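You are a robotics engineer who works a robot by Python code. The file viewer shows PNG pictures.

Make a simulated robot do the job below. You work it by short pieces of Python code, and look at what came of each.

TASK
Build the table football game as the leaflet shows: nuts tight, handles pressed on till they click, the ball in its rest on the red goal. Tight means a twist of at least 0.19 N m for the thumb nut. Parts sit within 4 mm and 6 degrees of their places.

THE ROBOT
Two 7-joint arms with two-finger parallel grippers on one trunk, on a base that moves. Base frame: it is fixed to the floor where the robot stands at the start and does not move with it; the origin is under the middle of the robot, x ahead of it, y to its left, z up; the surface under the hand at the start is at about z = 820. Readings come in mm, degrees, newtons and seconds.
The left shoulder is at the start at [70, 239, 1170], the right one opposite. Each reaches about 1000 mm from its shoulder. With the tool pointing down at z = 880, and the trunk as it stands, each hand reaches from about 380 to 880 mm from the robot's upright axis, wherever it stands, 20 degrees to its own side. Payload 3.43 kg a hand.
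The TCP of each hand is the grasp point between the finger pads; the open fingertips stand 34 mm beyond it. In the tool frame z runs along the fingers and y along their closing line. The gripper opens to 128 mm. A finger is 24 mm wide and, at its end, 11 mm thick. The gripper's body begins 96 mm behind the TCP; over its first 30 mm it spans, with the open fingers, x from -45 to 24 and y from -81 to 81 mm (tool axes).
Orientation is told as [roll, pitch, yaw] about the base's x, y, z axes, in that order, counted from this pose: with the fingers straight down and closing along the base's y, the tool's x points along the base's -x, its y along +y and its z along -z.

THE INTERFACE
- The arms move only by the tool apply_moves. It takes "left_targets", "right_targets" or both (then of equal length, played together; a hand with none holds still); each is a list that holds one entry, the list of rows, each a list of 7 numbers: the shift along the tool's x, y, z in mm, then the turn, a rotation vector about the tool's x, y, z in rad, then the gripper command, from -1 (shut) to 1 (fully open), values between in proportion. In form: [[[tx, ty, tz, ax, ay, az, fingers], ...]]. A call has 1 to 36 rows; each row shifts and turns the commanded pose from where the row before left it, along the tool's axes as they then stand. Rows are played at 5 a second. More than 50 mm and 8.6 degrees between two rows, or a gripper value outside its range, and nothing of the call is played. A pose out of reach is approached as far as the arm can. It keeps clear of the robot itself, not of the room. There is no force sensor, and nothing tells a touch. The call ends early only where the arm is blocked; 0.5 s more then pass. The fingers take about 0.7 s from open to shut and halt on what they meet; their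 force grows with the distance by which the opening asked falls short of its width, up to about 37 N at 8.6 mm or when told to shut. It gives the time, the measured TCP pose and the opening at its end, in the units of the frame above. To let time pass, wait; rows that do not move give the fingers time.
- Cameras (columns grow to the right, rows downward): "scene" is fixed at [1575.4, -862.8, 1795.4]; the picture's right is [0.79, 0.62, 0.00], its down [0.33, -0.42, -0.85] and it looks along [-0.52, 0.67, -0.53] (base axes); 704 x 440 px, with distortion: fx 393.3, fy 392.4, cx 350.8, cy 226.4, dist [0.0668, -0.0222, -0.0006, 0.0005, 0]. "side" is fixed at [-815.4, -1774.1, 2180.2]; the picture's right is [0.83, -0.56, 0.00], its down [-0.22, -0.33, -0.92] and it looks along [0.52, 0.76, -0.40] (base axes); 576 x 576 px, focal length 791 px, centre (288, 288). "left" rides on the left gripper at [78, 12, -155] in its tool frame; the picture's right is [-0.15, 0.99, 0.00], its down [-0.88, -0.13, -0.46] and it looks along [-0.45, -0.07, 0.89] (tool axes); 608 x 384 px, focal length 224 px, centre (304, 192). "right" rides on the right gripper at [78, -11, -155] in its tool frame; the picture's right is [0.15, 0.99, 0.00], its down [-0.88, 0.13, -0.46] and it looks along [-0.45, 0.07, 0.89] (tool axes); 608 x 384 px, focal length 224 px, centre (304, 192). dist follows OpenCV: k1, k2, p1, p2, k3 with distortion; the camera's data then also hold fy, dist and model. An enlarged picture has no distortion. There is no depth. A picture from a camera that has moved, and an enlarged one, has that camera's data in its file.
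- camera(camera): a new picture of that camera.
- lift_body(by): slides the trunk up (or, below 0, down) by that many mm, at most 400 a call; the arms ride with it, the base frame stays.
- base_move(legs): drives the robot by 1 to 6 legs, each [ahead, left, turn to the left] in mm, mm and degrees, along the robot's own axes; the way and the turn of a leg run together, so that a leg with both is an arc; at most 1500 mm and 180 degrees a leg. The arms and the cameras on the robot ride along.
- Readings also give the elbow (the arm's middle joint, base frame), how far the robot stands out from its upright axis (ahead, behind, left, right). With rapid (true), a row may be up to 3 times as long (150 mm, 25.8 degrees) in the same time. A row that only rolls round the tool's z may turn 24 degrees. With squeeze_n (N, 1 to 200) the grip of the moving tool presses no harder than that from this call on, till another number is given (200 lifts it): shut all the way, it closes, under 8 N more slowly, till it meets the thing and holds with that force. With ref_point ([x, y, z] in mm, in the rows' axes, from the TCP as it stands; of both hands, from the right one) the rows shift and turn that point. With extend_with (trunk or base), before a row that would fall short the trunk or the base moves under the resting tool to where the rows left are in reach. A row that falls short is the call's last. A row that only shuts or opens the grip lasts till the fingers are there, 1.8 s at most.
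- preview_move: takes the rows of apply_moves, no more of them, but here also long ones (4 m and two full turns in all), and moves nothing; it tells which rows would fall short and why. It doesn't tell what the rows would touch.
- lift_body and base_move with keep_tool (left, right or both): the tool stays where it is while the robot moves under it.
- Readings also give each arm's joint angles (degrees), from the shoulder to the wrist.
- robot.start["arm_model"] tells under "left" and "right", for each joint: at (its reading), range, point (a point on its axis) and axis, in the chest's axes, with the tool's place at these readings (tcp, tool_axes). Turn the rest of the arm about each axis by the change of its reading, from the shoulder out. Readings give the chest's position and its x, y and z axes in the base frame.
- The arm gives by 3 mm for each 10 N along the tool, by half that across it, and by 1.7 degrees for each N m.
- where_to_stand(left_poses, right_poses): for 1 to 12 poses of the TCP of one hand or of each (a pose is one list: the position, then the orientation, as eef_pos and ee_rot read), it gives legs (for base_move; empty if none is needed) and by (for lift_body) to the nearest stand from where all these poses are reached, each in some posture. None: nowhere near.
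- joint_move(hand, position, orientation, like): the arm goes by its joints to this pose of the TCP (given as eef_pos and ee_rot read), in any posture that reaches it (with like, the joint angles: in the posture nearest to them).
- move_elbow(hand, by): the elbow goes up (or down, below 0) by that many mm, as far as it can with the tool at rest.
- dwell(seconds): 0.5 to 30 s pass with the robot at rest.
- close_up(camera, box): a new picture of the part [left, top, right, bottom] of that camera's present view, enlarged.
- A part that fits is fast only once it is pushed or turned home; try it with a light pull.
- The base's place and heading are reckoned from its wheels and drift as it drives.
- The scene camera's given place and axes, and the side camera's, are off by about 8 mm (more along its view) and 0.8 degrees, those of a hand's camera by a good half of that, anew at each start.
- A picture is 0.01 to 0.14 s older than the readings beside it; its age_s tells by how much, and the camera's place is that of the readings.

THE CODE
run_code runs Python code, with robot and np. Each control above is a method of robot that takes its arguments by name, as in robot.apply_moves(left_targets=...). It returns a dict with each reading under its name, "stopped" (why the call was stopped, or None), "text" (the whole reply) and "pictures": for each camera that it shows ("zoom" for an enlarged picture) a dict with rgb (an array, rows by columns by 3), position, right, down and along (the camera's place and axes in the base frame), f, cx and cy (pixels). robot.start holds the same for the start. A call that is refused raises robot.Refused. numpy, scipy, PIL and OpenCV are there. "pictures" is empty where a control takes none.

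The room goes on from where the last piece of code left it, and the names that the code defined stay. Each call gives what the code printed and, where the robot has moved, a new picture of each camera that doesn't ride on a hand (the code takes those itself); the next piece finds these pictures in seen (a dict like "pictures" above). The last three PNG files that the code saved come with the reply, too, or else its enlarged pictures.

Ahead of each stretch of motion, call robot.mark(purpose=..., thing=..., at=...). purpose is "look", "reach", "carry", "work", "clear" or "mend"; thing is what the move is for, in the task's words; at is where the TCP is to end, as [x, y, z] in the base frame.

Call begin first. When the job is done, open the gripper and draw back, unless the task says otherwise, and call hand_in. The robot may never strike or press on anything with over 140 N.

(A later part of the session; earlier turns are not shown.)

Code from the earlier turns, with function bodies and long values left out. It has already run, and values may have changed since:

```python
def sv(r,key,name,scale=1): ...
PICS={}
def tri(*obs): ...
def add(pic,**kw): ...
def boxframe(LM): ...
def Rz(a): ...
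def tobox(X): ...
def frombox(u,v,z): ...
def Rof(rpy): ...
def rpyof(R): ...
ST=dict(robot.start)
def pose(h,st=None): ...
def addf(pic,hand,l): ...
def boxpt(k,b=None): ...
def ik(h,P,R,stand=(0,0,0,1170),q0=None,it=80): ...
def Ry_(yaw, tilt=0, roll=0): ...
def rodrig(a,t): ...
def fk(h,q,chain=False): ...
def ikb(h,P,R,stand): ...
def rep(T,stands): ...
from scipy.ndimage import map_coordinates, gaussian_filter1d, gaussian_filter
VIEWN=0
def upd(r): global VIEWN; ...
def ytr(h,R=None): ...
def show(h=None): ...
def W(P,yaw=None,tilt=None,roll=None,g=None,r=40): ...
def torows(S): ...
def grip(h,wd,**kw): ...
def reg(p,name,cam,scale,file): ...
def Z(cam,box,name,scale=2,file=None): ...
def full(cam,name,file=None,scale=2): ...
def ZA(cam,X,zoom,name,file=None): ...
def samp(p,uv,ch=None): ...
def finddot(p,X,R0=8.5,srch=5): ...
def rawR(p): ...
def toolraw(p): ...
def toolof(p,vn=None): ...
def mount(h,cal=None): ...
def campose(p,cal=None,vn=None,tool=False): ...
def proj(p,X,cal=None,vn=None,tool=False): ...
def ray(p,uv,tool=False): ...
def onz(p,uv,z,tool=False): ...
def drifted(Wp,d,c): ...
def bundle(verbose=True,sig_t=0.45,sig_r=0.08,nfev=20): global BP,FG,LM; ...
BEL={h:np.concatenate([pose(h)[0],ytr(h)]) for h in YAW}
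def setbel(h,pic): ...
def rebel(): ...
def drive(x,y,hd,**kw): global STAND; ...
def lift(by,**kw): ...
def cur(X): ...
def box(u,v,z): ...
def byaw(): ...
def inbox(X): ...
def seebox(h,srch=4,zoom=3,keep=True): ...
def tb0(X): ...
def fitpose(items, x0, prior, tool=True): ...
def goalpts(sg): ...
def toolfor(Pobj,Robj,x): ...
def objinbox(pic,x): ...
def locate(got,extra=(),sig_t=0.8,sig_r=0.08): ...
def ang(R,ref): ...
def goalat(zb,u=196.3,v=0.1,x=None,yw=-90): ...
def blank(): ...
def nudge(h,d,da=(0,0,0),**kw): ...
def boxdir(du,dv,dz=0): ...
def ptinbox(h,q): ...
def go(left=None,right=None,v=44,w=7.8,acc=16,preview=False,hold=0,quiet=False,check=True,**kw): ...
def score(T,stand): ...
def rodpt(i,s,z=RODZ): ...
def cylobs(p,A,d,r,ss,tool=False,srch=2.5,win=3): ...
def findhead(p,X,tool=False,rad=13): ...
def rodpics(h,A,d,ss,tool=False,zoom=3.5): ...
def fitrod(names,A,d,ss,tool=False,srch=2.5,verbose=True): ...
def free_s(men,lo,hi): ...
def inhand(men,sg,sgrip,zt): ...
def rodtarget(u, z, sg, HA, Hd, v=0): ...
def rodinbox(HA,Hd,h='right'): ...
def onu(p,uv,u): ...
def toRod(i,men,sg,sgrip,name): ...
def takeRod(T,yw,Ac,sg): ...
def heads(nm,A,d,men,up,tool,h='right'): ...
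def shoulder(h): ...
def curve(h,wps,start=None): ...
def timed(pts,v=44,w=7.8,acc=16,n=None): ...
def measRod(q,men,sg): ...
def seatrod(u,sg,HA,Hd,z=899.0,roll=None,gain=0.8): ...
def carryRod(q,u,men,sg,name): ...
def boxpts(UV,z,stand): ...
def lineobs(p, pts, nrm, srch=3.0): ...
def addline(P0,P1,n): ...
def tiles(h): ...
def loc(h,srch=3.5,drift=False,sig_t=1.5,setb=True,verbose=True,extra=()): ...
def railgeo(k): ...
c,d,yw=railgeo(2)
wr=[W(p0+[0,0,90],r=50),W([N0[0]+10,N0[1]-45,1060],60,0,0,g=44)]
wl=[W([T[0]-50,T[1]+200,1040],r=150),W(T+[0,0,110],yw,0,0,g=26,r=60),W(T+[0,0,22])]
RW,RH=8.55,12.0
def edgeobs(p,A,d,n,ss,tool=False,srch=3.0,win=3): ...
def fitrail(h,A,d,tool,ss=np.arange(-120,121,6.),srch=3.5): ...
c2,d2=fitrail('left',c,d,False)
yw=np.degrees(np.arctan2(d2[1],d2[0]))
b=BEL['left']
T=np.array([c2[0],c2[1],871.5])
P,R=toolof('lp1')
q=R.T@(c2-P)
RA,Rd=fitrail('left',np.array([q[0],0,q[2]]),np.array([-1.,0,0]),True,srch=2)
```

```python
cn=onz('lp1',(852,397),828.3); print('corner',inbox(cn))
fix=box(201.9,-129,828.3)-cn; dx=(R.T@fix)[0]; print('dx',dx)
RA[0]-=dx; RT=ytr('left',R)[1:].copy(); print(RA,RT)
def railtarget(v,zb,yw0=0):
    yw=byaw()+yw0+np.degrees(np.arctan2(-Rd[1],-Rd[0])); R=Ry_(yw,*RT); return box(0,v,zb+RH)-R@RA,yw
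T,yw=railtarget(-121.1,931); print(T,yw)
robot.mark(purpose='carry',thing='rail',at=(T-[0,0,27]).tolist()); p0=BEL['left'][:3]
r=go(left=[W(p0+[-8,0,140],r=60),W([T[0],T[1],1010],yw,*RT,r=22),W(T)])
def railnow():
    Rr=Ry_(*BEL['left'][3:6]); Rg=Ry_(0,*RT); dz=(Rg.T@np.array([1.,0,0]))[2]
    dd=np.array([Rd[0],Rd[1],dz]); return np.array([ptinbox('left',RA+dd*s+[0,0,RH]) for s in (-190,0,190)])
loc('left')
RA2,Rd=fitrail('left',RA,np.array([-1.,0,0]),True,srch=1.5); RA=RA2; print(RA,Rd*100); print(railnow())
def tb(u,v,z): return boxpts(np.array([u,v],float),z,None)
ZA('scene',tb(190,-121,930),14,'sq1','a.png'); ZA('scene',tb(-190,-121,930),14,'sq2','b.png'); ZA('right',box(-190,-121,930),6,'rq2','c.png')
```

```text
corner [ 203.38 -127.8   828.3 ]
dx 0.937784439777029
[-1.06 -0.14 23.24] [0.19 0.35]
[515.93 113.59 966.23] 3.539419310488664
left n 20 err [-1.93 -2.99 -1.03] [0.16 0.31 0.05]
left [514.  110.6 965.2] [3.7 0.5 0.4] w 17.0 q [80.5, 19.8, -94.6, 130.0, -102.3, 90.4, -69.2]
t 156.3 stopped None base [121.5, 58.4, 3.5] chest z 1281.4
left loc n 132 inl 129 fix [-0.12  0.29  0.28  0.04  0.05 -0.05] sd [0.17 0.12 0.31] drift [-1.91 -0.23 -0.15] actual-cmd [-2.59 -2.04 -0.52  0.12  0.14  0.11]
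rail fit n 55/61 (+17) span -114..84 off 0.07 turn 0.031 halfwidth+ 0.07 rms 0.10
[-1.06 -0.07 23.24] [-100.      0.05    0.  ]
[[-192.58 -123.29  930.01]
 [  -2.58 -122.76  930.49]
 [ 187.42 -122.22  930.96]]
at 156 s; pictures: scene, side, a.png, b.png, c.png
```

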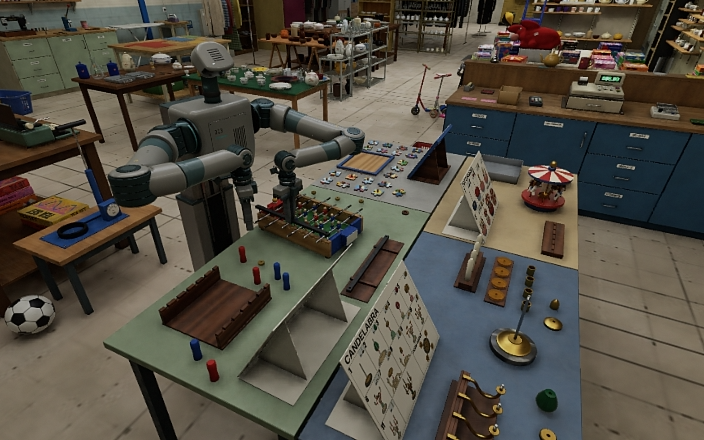

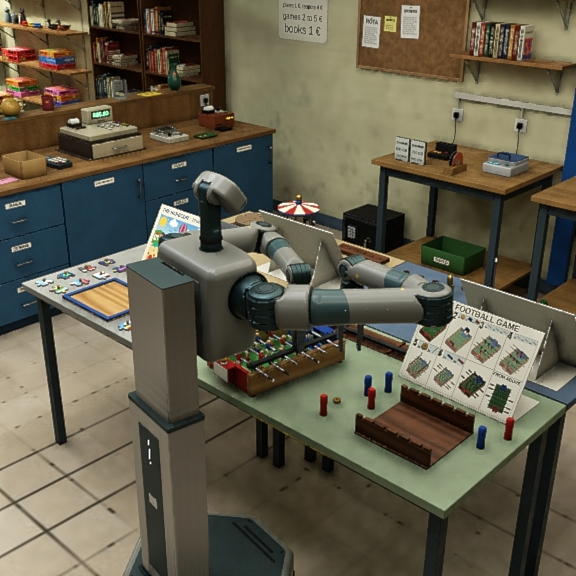

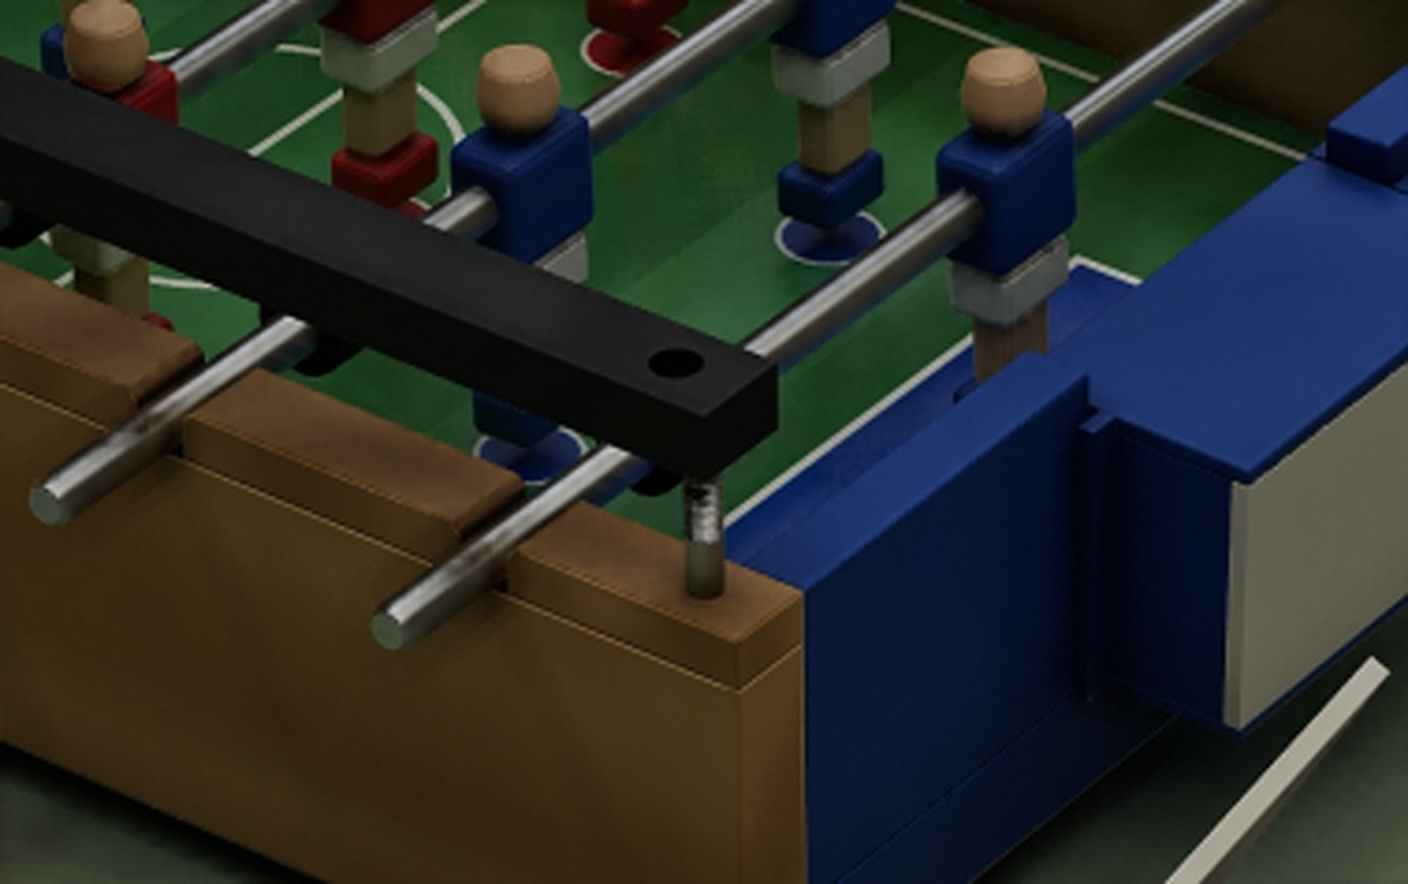

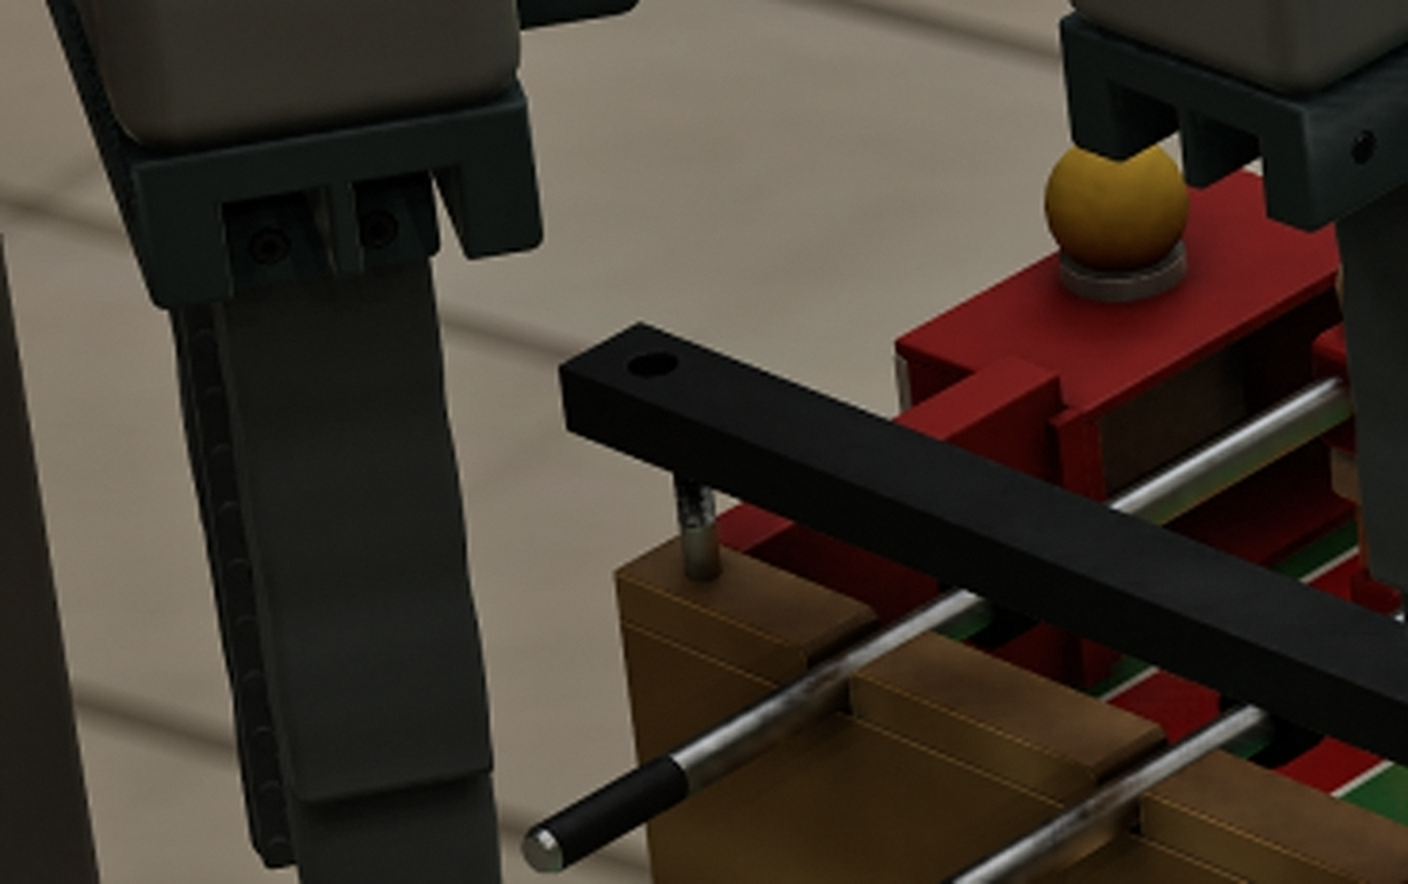

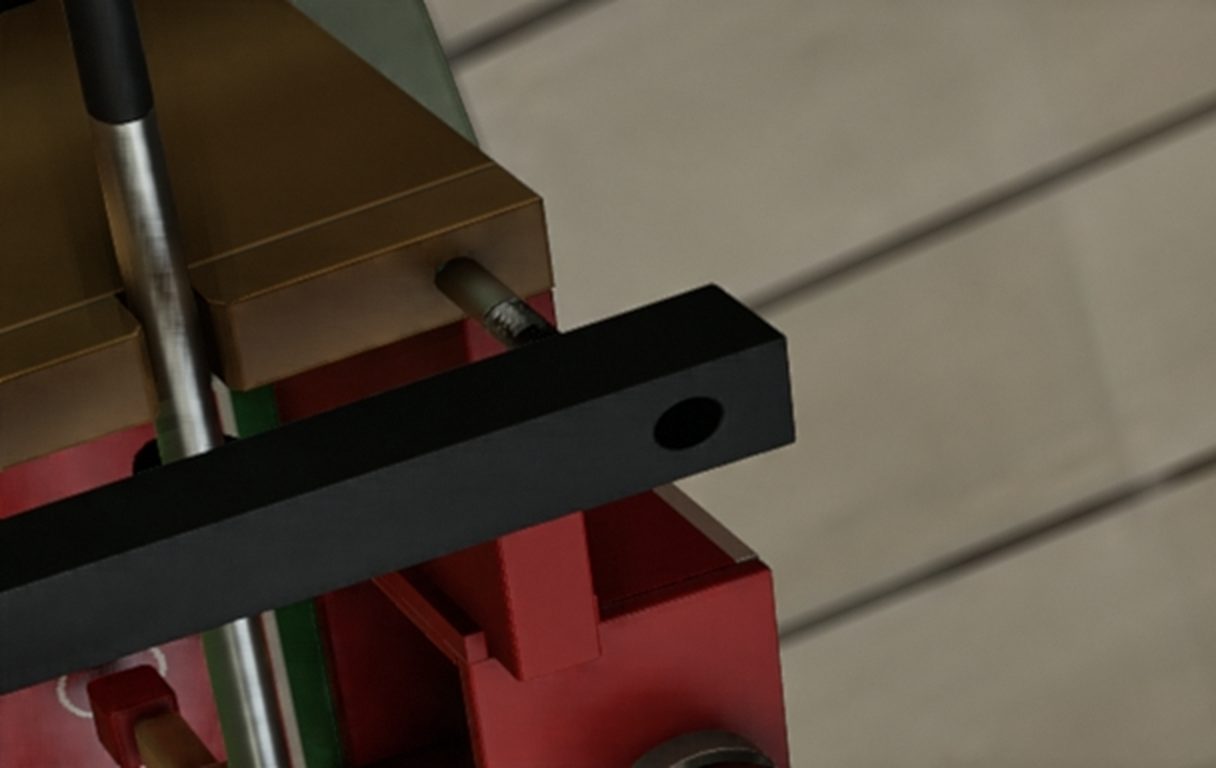

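```python
rn=railnow()
print(proj('sq1',tb(rn[2,0],rn[2,1],rn[2,2]+RH)),'obs 676,363; corner',proj('sq1',tb(201.9,-129.2,904)),'obs 740,640')
print(proj('sq2',tb(rn[0,0],rn[0,1],rn[0,2]+RH)),'obs 652,364; corner',proj('sq2',tb(-201.9,-129.2,904)),'obs 615,575')
print(proj('rq2',box(rn[0,0],rn[0,1],rn[0,2]+RH)),'obs 688,423; corner',proj('rq2',box(-201.9,-129.2,904)),'obs 541,198')
for dd in np.eye(3): print(dd,proj('sq1',tb(190+dd[0],-121+dd[1],943+dd[2]))-proj('sq1',tb(190,-121,943)),proj('rq2',box(-190+dd[0],-121+dd[1],943+dd[2]))-proj('rq2',box(-190,-121,943)))
ZA('side',tb(-190,-121,925),14,'dq2','a.png'); print(proj('dq2',tb(rn[0,0],rn[0,1],rn[0,2]+RH)),proj('dq2',tb(-201.9,-129.2,904)))
```

```text
[681.26 369.86] obs 676,363; corner [734.91 646.39] obs 740,640
[656.07 370.42] obs 652,364; corner [612.2  577.22] obs 615,575
[697.69 425.54] obs 688,423; corner [557.53 195.45] obs 541,198
[1. 0. 0.] [5.5 2.2] [-8.68  2.73]
[0. 1. 0.] [ 4.17 -3.03] [0.65 5.89]
[0. 0. 1.] [-0.09 -5.78] [6.02 5.07]
[572.54 454.98] [539.73 795.03]
at 156 s; pictures: a.png
```

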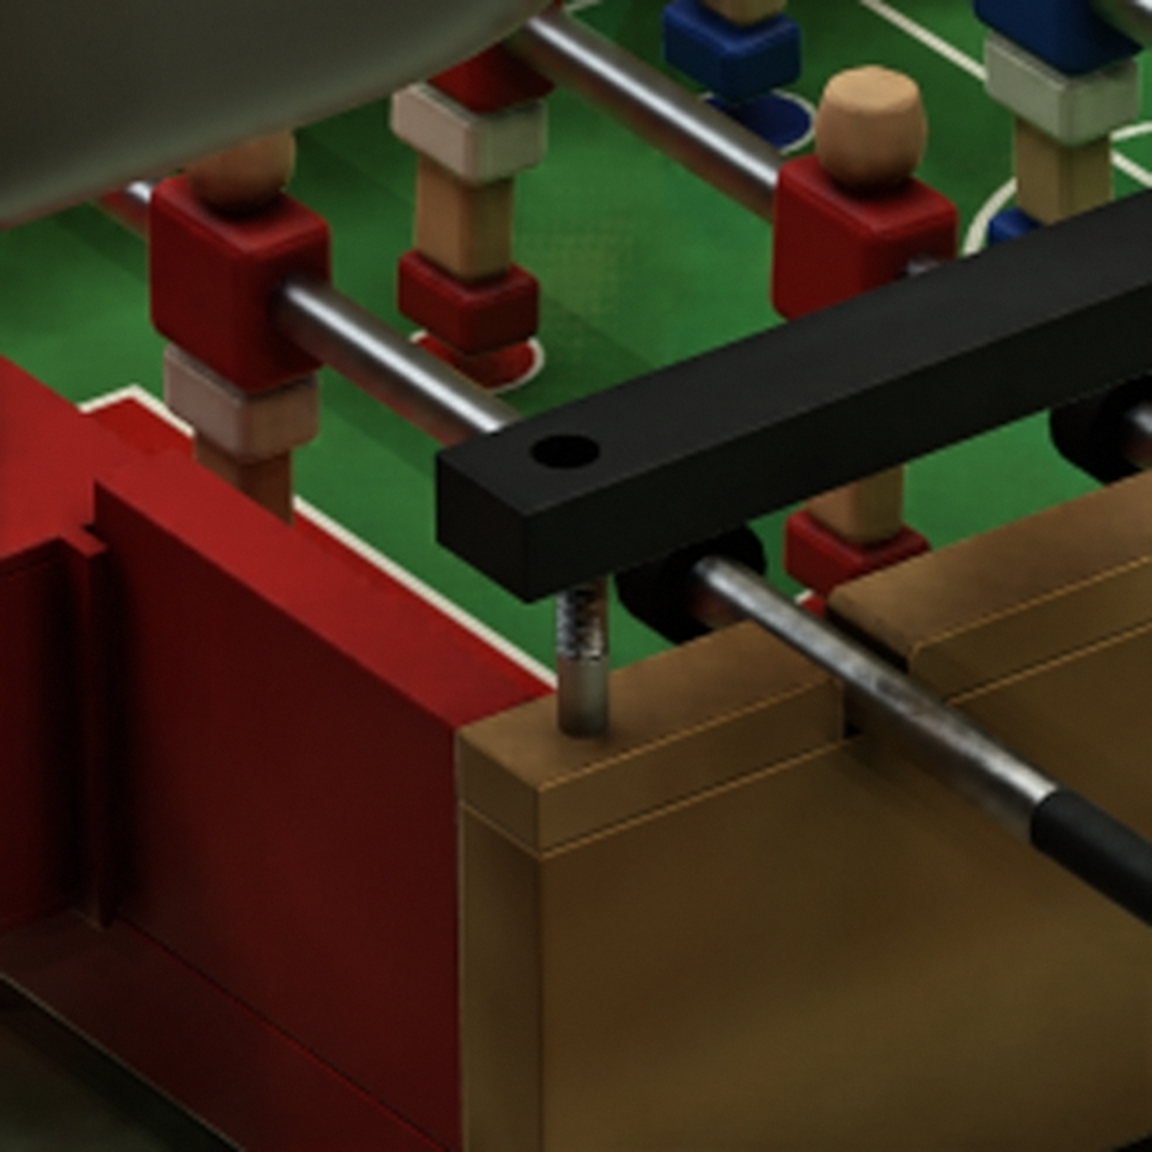

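```python
def hoff(pic,uvh,uvs,u,v):
    # horizontal image offset of the hole against the stud's axis, and its sensitivity
    zs=np.arange(900,950,.1); ax=proj(pic,np.array([tb(u,v,z) for z in zs])); at=lambda y:np.interp(y,ax[::-1,1],ax[::-1,0])
    e=(uvh[0]-at(uvh[1]))-(uvs[0]-at(uvs[1])); sl=(ax[-1,0]-ax[0,0])/(ax[-1,1]-ax[0,1]); J=[]
    for dd in ((1,0),(0,1)):
        g=proj(pic,tb(u+dd[0],v+dd[1],940))-proj(pic,tb(u,v,940)); J.append(g[0]-sl*g[1])
    return e,np.array(J)
e1,J1=hoff('sq2',(652,364),(699,550),-190,-121.1); e2,J2=hoff('dq2',(565,451),(583,690),-190,-121.1); e3,J3=hoff('sq1',(676,363),(704,570),190,-121.1)
off=np.linalg.solve([J1,J2],[e1,e2]); print('red end off',off,'blue end du if dv by hand cam',(e3-J3[1]*(rn[2,1]+121.1))/J3[0])
du=np.mean([off[0],(e3-J3[1]*(rn[2,1]+121.1))/J3[0]]); RA[0]+=rn[1,0]-du; print(RA); rn=railnow(); print(rn)
def railfix(v,zb,gain=1.0):
    rn=railnow(); dyaw=-np.degrees((rn[2,1]-rn[0,1])/(rn[2,0]-rn[0,0]))
    nudge('left',boxdir(-rn[1,0]*gain,(v-rn[1,1])*gain,zb-min(rn[0,2],rn[2,2])),da=(dyaw if abs(dyaw)>0.1 else 0,0,0)); loc('left'); rn=railnow(); print(rn); return rn
rn=railfix(-121.1,927.5,0.85)
```

```text
red end off [-3.44 -2.03] blue end du if dv by hand cam -3.6995583232613636
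[-0.08 -0.07 23.24]
[[-193.57 -123.3   930.01]
 [  -3.57 -122.76  930.48]
 [ 186.43 -122.22  930.96]]
left loc n 123 inl 121 fix [ 0.23  0.66 -0.09  0.02  0.02  0.02] sd [0.16 0.11 0.29] drift [-1.91 -0.23 -0.15] actual-cmd [ 1.36  0.77 -0.53  0.14  0.   -0.02]
[[-189.13 -121.13  926.97]
 [   0.87 -120.68  927.45]
 [ 190.87 -120.23  927.93]]
at 157 s; pictures: scene, side, 500_zoom.png, 501_zoom.png, 502_zoom.png
```

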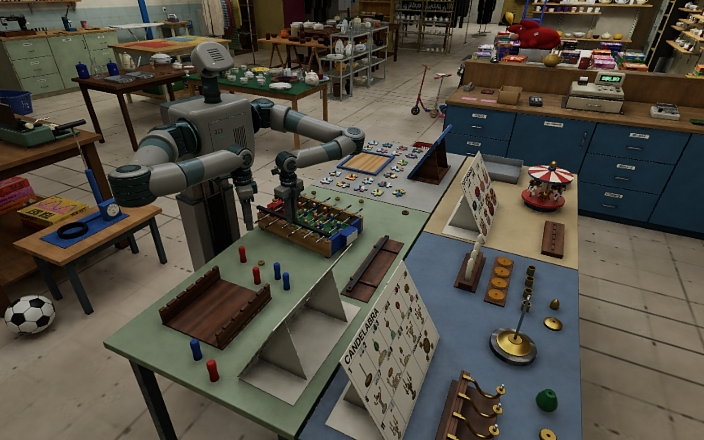

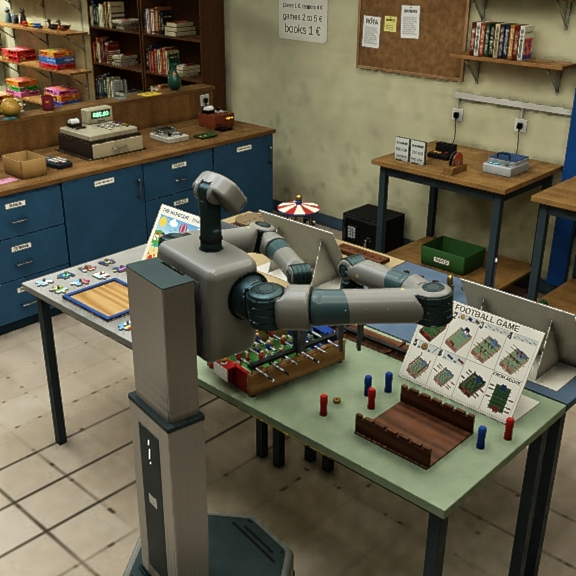

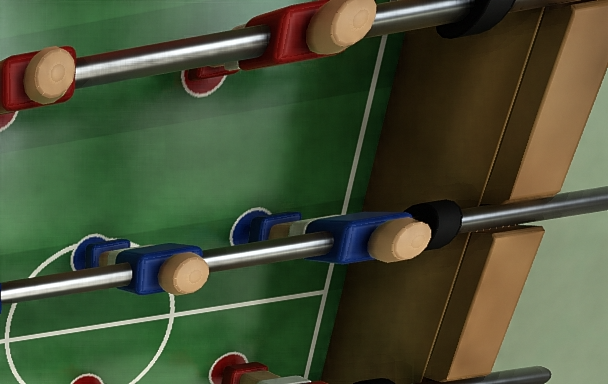

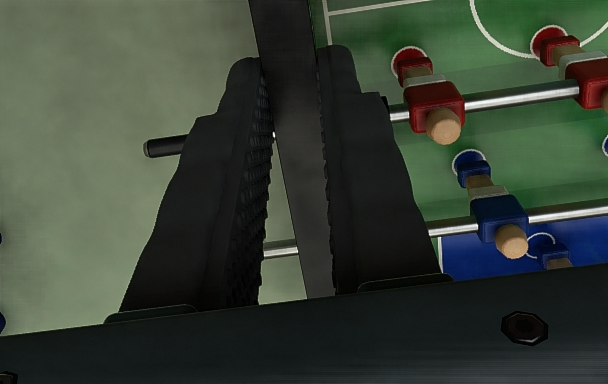

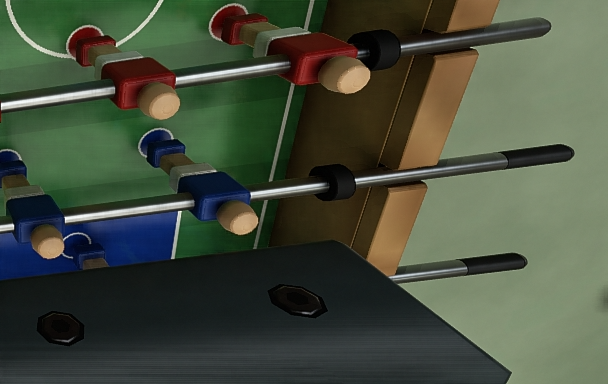

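```python
robot.mark(purpose='work',thing='rail',at=[516,114,940])
b=BEL['left']; d=boxdir(-0.6,-0.3,0)
r=go(left=[W(b[:3]+d+[0,0,-0.7],r=0.3),W(b[:3]+d+[0,0,-6])],v=2.5,acc=3,quiet=True); keep=BEL['left'].copy()
loc('left'); rn=railnow(); print(rn); BEL['left']=keep
ZA('scene',tb(190,-121,930),14,'sq1','a.png'); ZA('scene',tb(-190,-121,930),14,'sq2','b.png')
print(proj('sq1',tb(rn[2,0],rn[2,1],rn[2,2]+RH)),proj('sq2',tb(rn[0,0],rn[0,1],rn[0,2]+RH)))
```

```text
left loc n 129 inl 127 fix [-0.45 -0.43 -0.1  -0.    0.07 -0.01] sd [0.16 0.1  0.29] drift [-1.91 -0.23 -0.15] actual-cmd [-0.33 -0.19  0.29  0.04 -0.    0.03]
[[-190.07 -121.72  921.26]
 [  -0.07 -121.13  921.74]
 [ 189.93 -120.54  922.22]]
[702.83 420.67] [680.58 419.66]
at 158 s; pictures: scene, side, a.png, b.png
```

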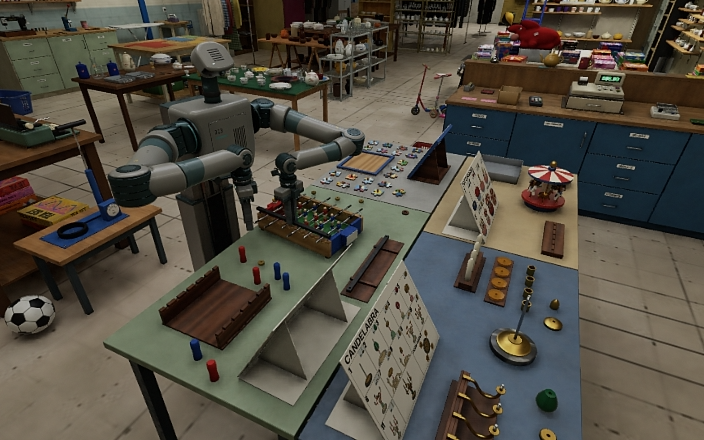

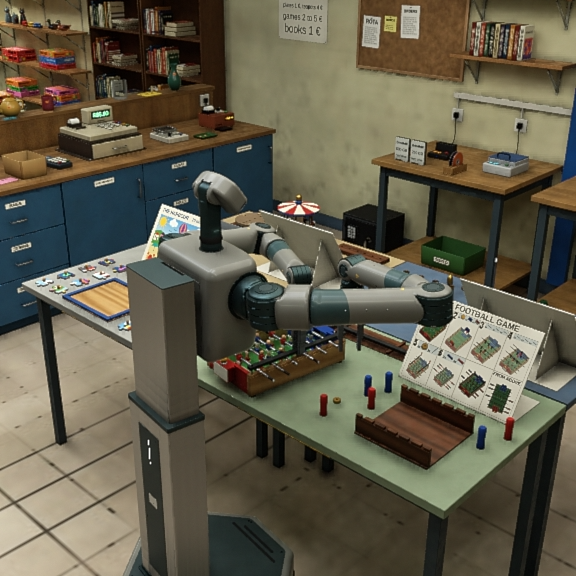

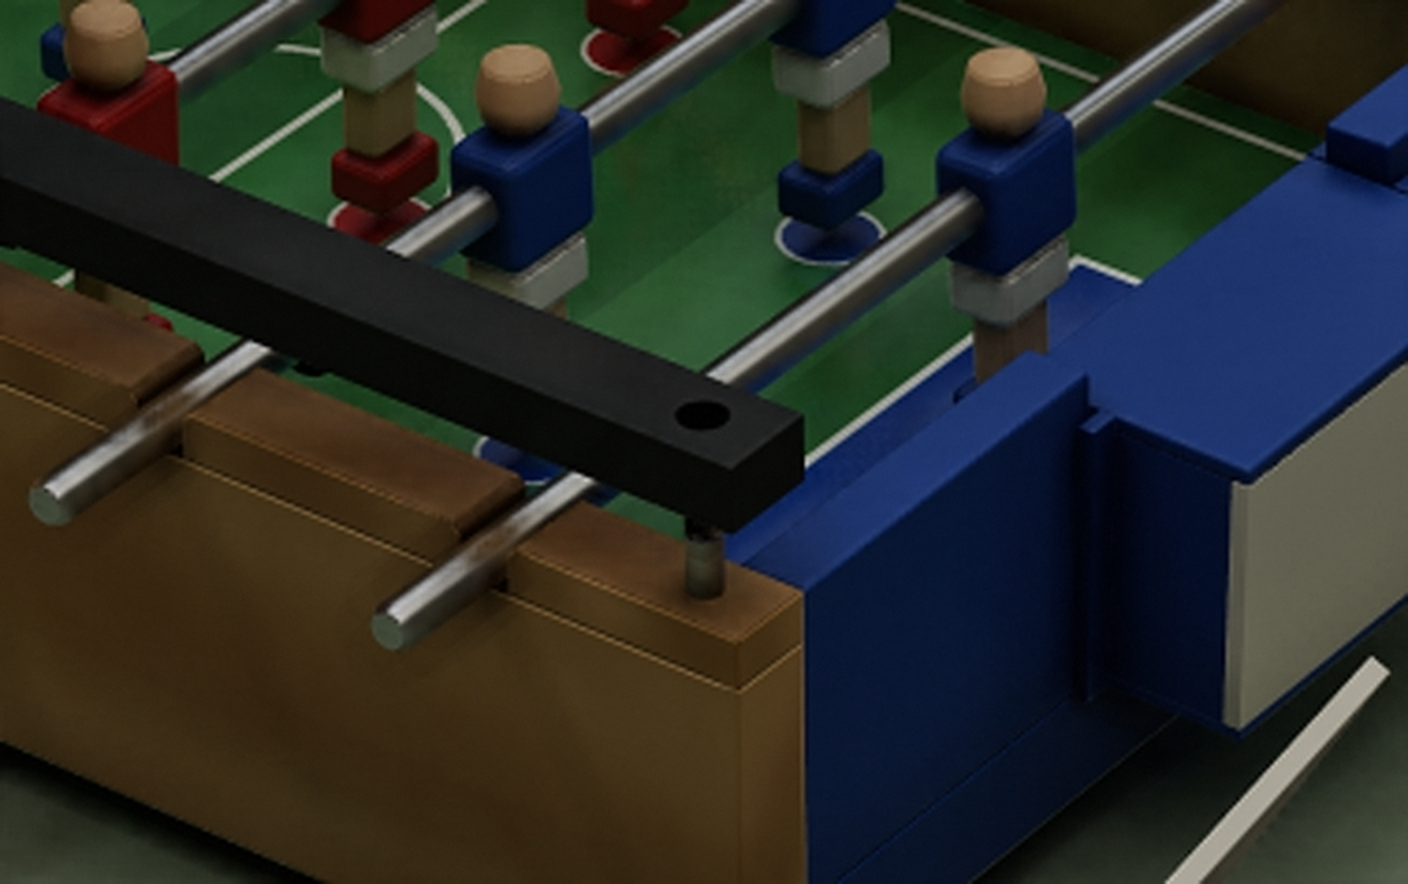

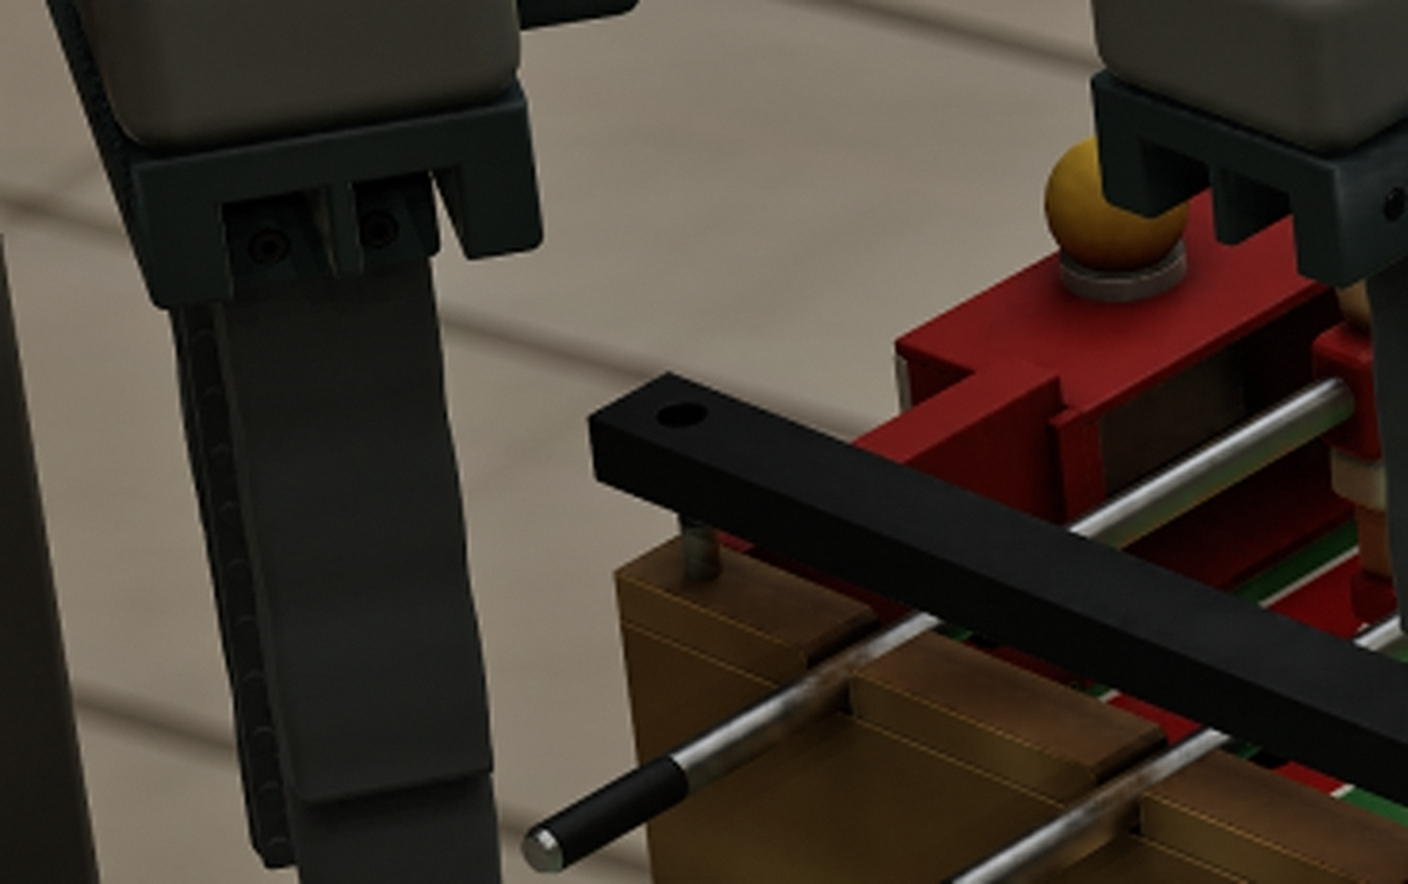

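```python
nudge('left',[0,0,903.2-rn[1,2]],v=8,acc=5); keep=BEL['left'].copy(); loc('left'); print(railnow()); BEL['left']=keep
ZA('scene',tb(190,-121,915),14,'sq3','a.png')
robot.mark(purpose='clear',thing='rail',at=[516,114,1000])
grip('left',27)
c,d,yw=railgeo(1); T=np.array([c[0],c[1],871.5]); p0=BEL['left'][:3]
robot.mark(purpose='reach',thing='second rail',at=T.tolist())
r=go(left=[W(p0+[0,0,65],r=35),W([T[0],T[1],1000],yw,0,0,g=26,r=70),W(T+[0,0,22])])
full('left','lr0'); setbel('left','lr0'); c2,d2=fitrail('left',c,d,False); print(c2-c,c2-BEL['left'][:3])
Z('left',[150,0,458,290],'lr1',2,'b.png')
```

```text
left loc n 118 inl 116 fix [-0.2  -0.17 -0.4   0.03  0.05  0.  ] sd [0.11 0.08 0.2 ] drift [-1.91 -0.23 -0.15] actual-cmd [-0.2  -0.52  1.16 -0.04 -0.14 -0.02]
[[-190.04 -121.8   904.04]
 [  -0.04 -121.49  904.07]
 [ 189.96 -121.19  904.09]]
left [517.8 112.1 938.9] [3.6 0.2 0.4] w 26.8 q [78.0, 20.3, -96.7, 128.3, -105.9, 89.1, -71.0]
t 160.3 stopped None base [121.5, 58.4, 3.5] chest z 1281.4
left n 20 err [ 2.3  -2.95 -1.3 ] [-0.18 -0.1   0.1 ]
left [874.  190.2 892.2] [102.7  -0.1   0.1] w 26.8 q [77.4, 10.8, -88.9, 52.5, -99.1, 81.2, -38.5]
t 164.7 stopped None base [121.5, 58.4, 3.5] chest z 1280.1
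rail fit n 89/97 (+47) span -120..114 off -0.10 turn 0.025 halfwidth+ 0.21 rms 0.10
[0.1  0.02 0.  ] [ -1.23   2.03 -44.94]
at 165 s; pictures: scene, side, a.png, b.png
```

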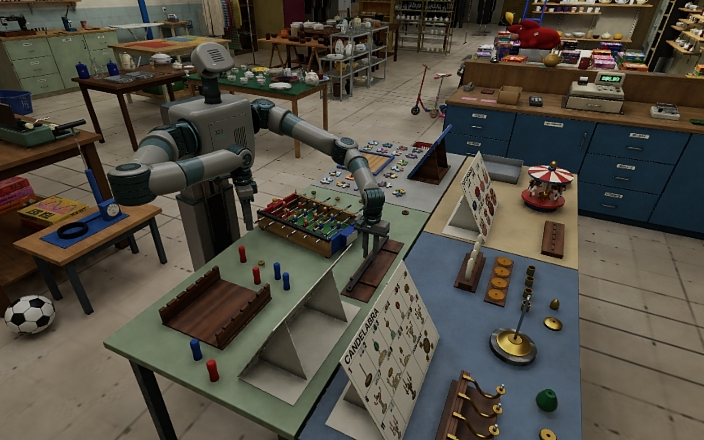

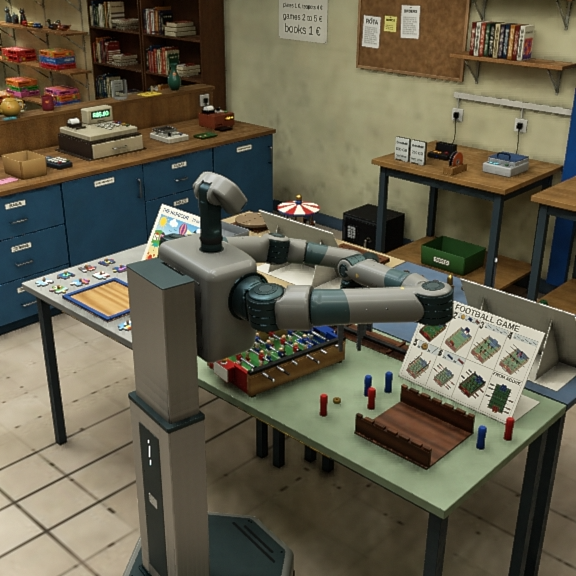

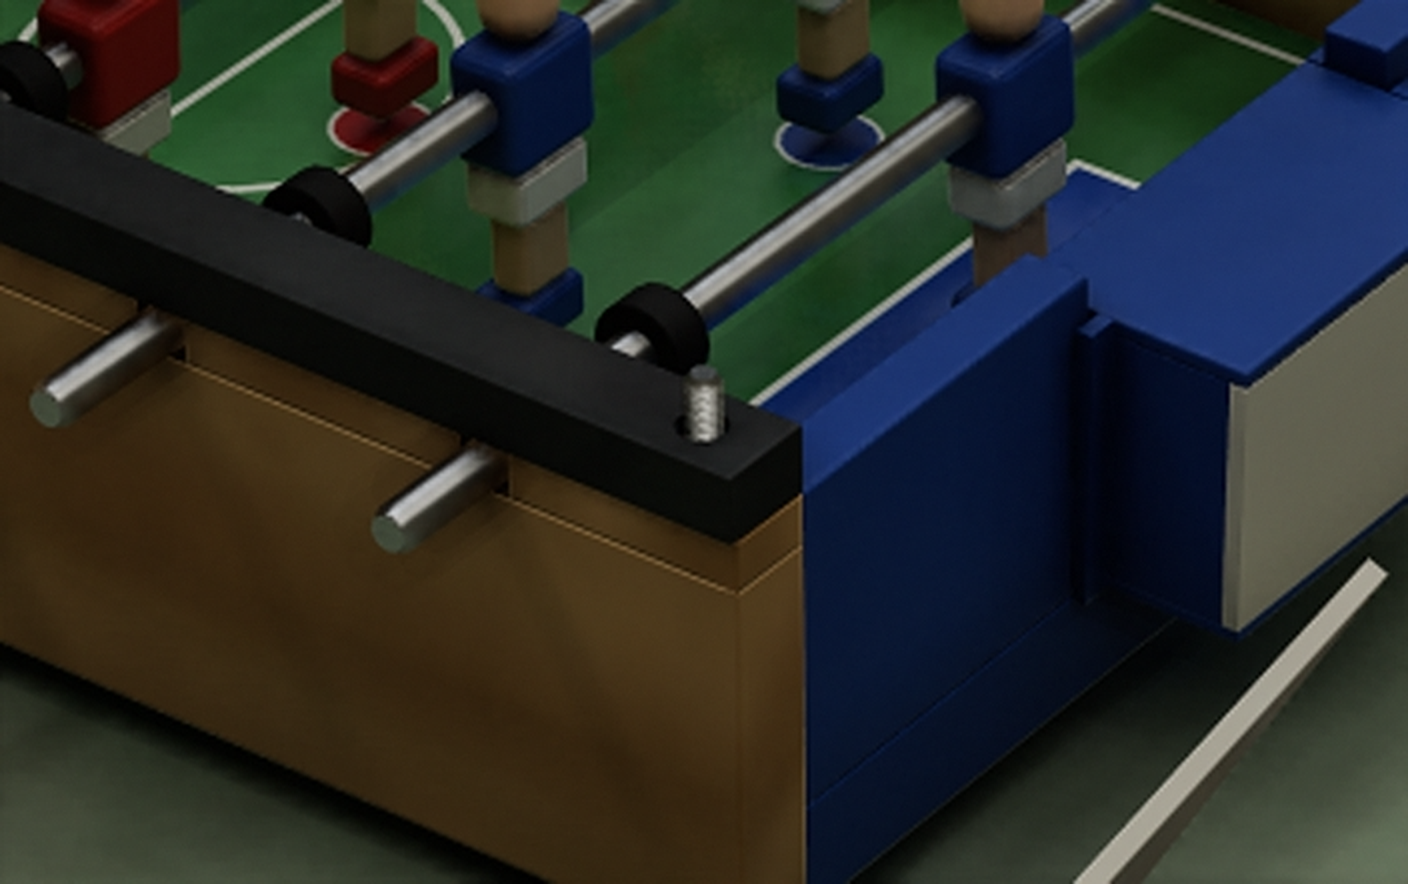

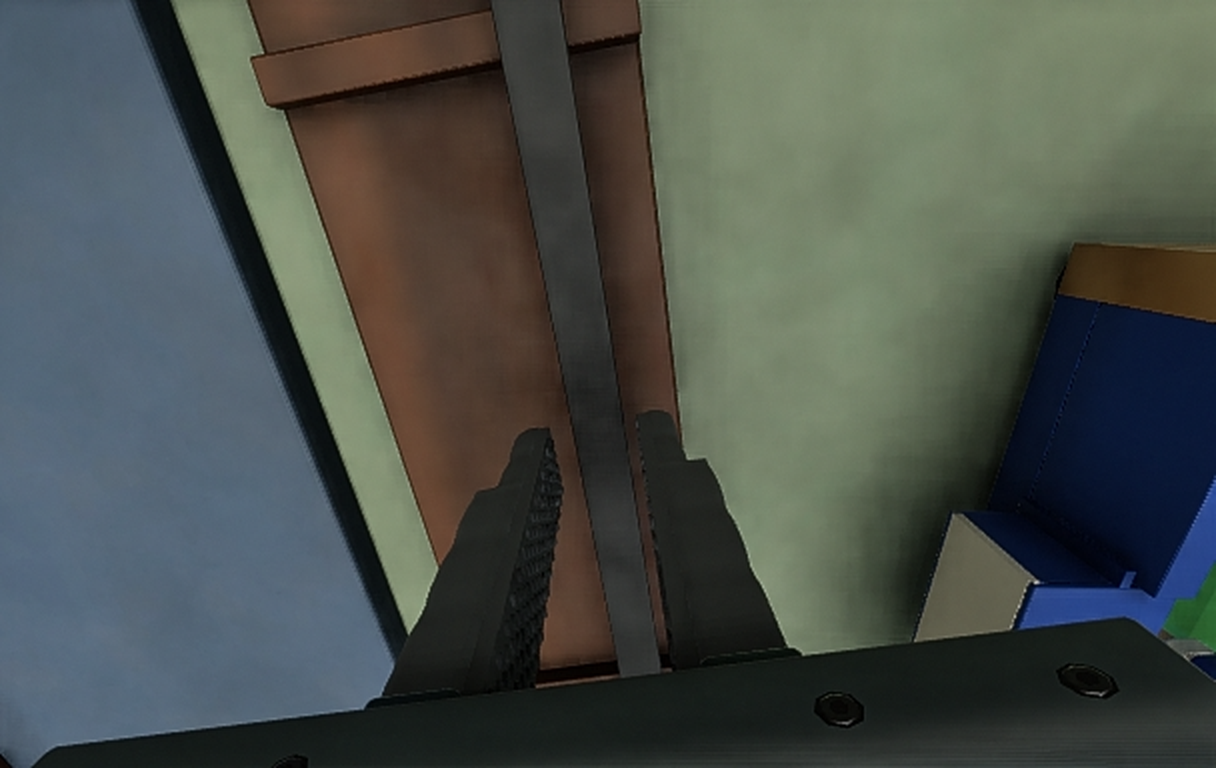

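```python
yw=np.degrees(np.arctan2(d2[1],d2[0])); b=BEL['left']; T=np.array([c2[0],c2[1],872.0]); T[:2]+=0.15*(b[:2]-T[:2])
r=go(left=[W(T+[0,0,14],yw,r=3),W(T)],v=10,acc=7)
r=grip('left',0); assert 15<ST['left_grip_width']<19
full('left','ls0'); P,R=toolof('ls0'); q=R.T@(c2-P); RT=ytr('left',R)[1:].copy(); print(q,RT)
RA,Rd=fitrail('left',np.array([q[0],0,q[2]]),np.array([-1.,0,0]),True,srch=2); print(RA,Rd*100)
T,yw=railtarget(121.1,931)
robot.mark(purpose='carry',thing='second rail',at=(T-[0,0,27]).tolist())
lift(110); p0=BEL['left'][:3]
r=go(left=[W([T[0],T[1],1002],yw,*RT,r=18),W(T)])
loc('left')
RA,Rd=fitrail('left',RA,np.array([-1.,0,0]),True,srch=1.5); print(RA,Rd*100); rn=railnow(); print(rn)
ZA('scene',tb(190,121,930),14,'sq1','a.png'); ZA('scene',tb(-190,121,930),14,'sq2','b.png'); ZA('side',tb(190,121,930),14,'dq1','c.png')
```

```text
left n 4 err [-0.69  0.63  0.7 ] [-0.2  -0.02  0.01]
left [871.3 193.5 872.7] [102.7  -0.1   0.1] w 26.8 q [76.0, 10.7, -89.4, 51.5, -99.7, 79.7, -39.1]
t 165.8 stopped None base [121.5, 58.4, 3.5] chest z 1280.1
left [871.3 193.7 872.3] [102.7  -0.1   0.1] w 16.7 q [76.0, 10.5, -89.3, 51.2, -99.6, 79.7, -39.3]
t 166.6 stopped None base [121.5, 58.4, 3.5] chest z 1280.1
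[ 1.02 -0.93 25.24] [-0.11  0.16]
rail fit n 51/58 (+17) span -108..90 off 0.03 turn 0.182 halfwidth+ 0.24 rms 0.08
[ 1.02  0.03 25.24] [-100.      0.32    0.  ]
left [871.9 193.  980.2] [102.7  -0.    0.1] w 16.7 q [76.0, 10.5, -89.4, 51.3, -99.6, 79.7, -39.1]
right [ 542.  -121.6 1171.5] [60.  -0.  -0.2] w 43.8 q [98.3, 48.7, -95.5, 139.9, -86.3, 86.4, -145.8]
t 168.4 stopped None base [121.5, 58.4, 3.5] chest z 1388.6
left n 17 err [-1.34 -0.16  2.86] [ 0.45  0.21 -0.16]
left [501.9 355.2 971.1] [3.8 0.1 0. ] w 16.7 q [72.6, 57.8, -105.0, 133.3, -118.1, 75.6, -99.3]
t 172.6 stopped None base [121.5, 58.4, 3.5] chest z 1390.4
left loc n 153 inl 148 fix [-0.2  -0.26 -0.41  0.04  0.07  0.02] sd [0.14 0.11 0.17] drift [-1.91 -0.23 -0.15] actual-cmd [-2.    0.27  3.33  0.42  0.12 -0.08]
rail fit n 59/60 (+20) span -108..90 off -0.16 turn 0.045 halfwidth+ -0.01 rms 0.10
[ 1.02 -0.13 25.24] [-100.      0.08    0.  ]
[[-191.92  120.37  933.93]
 [  -1.92  121.31  934.32]
 [ 188.08  122.24  934.72]]
at 173 s; pictures: scene, side, a.png, b.png, c.png
```

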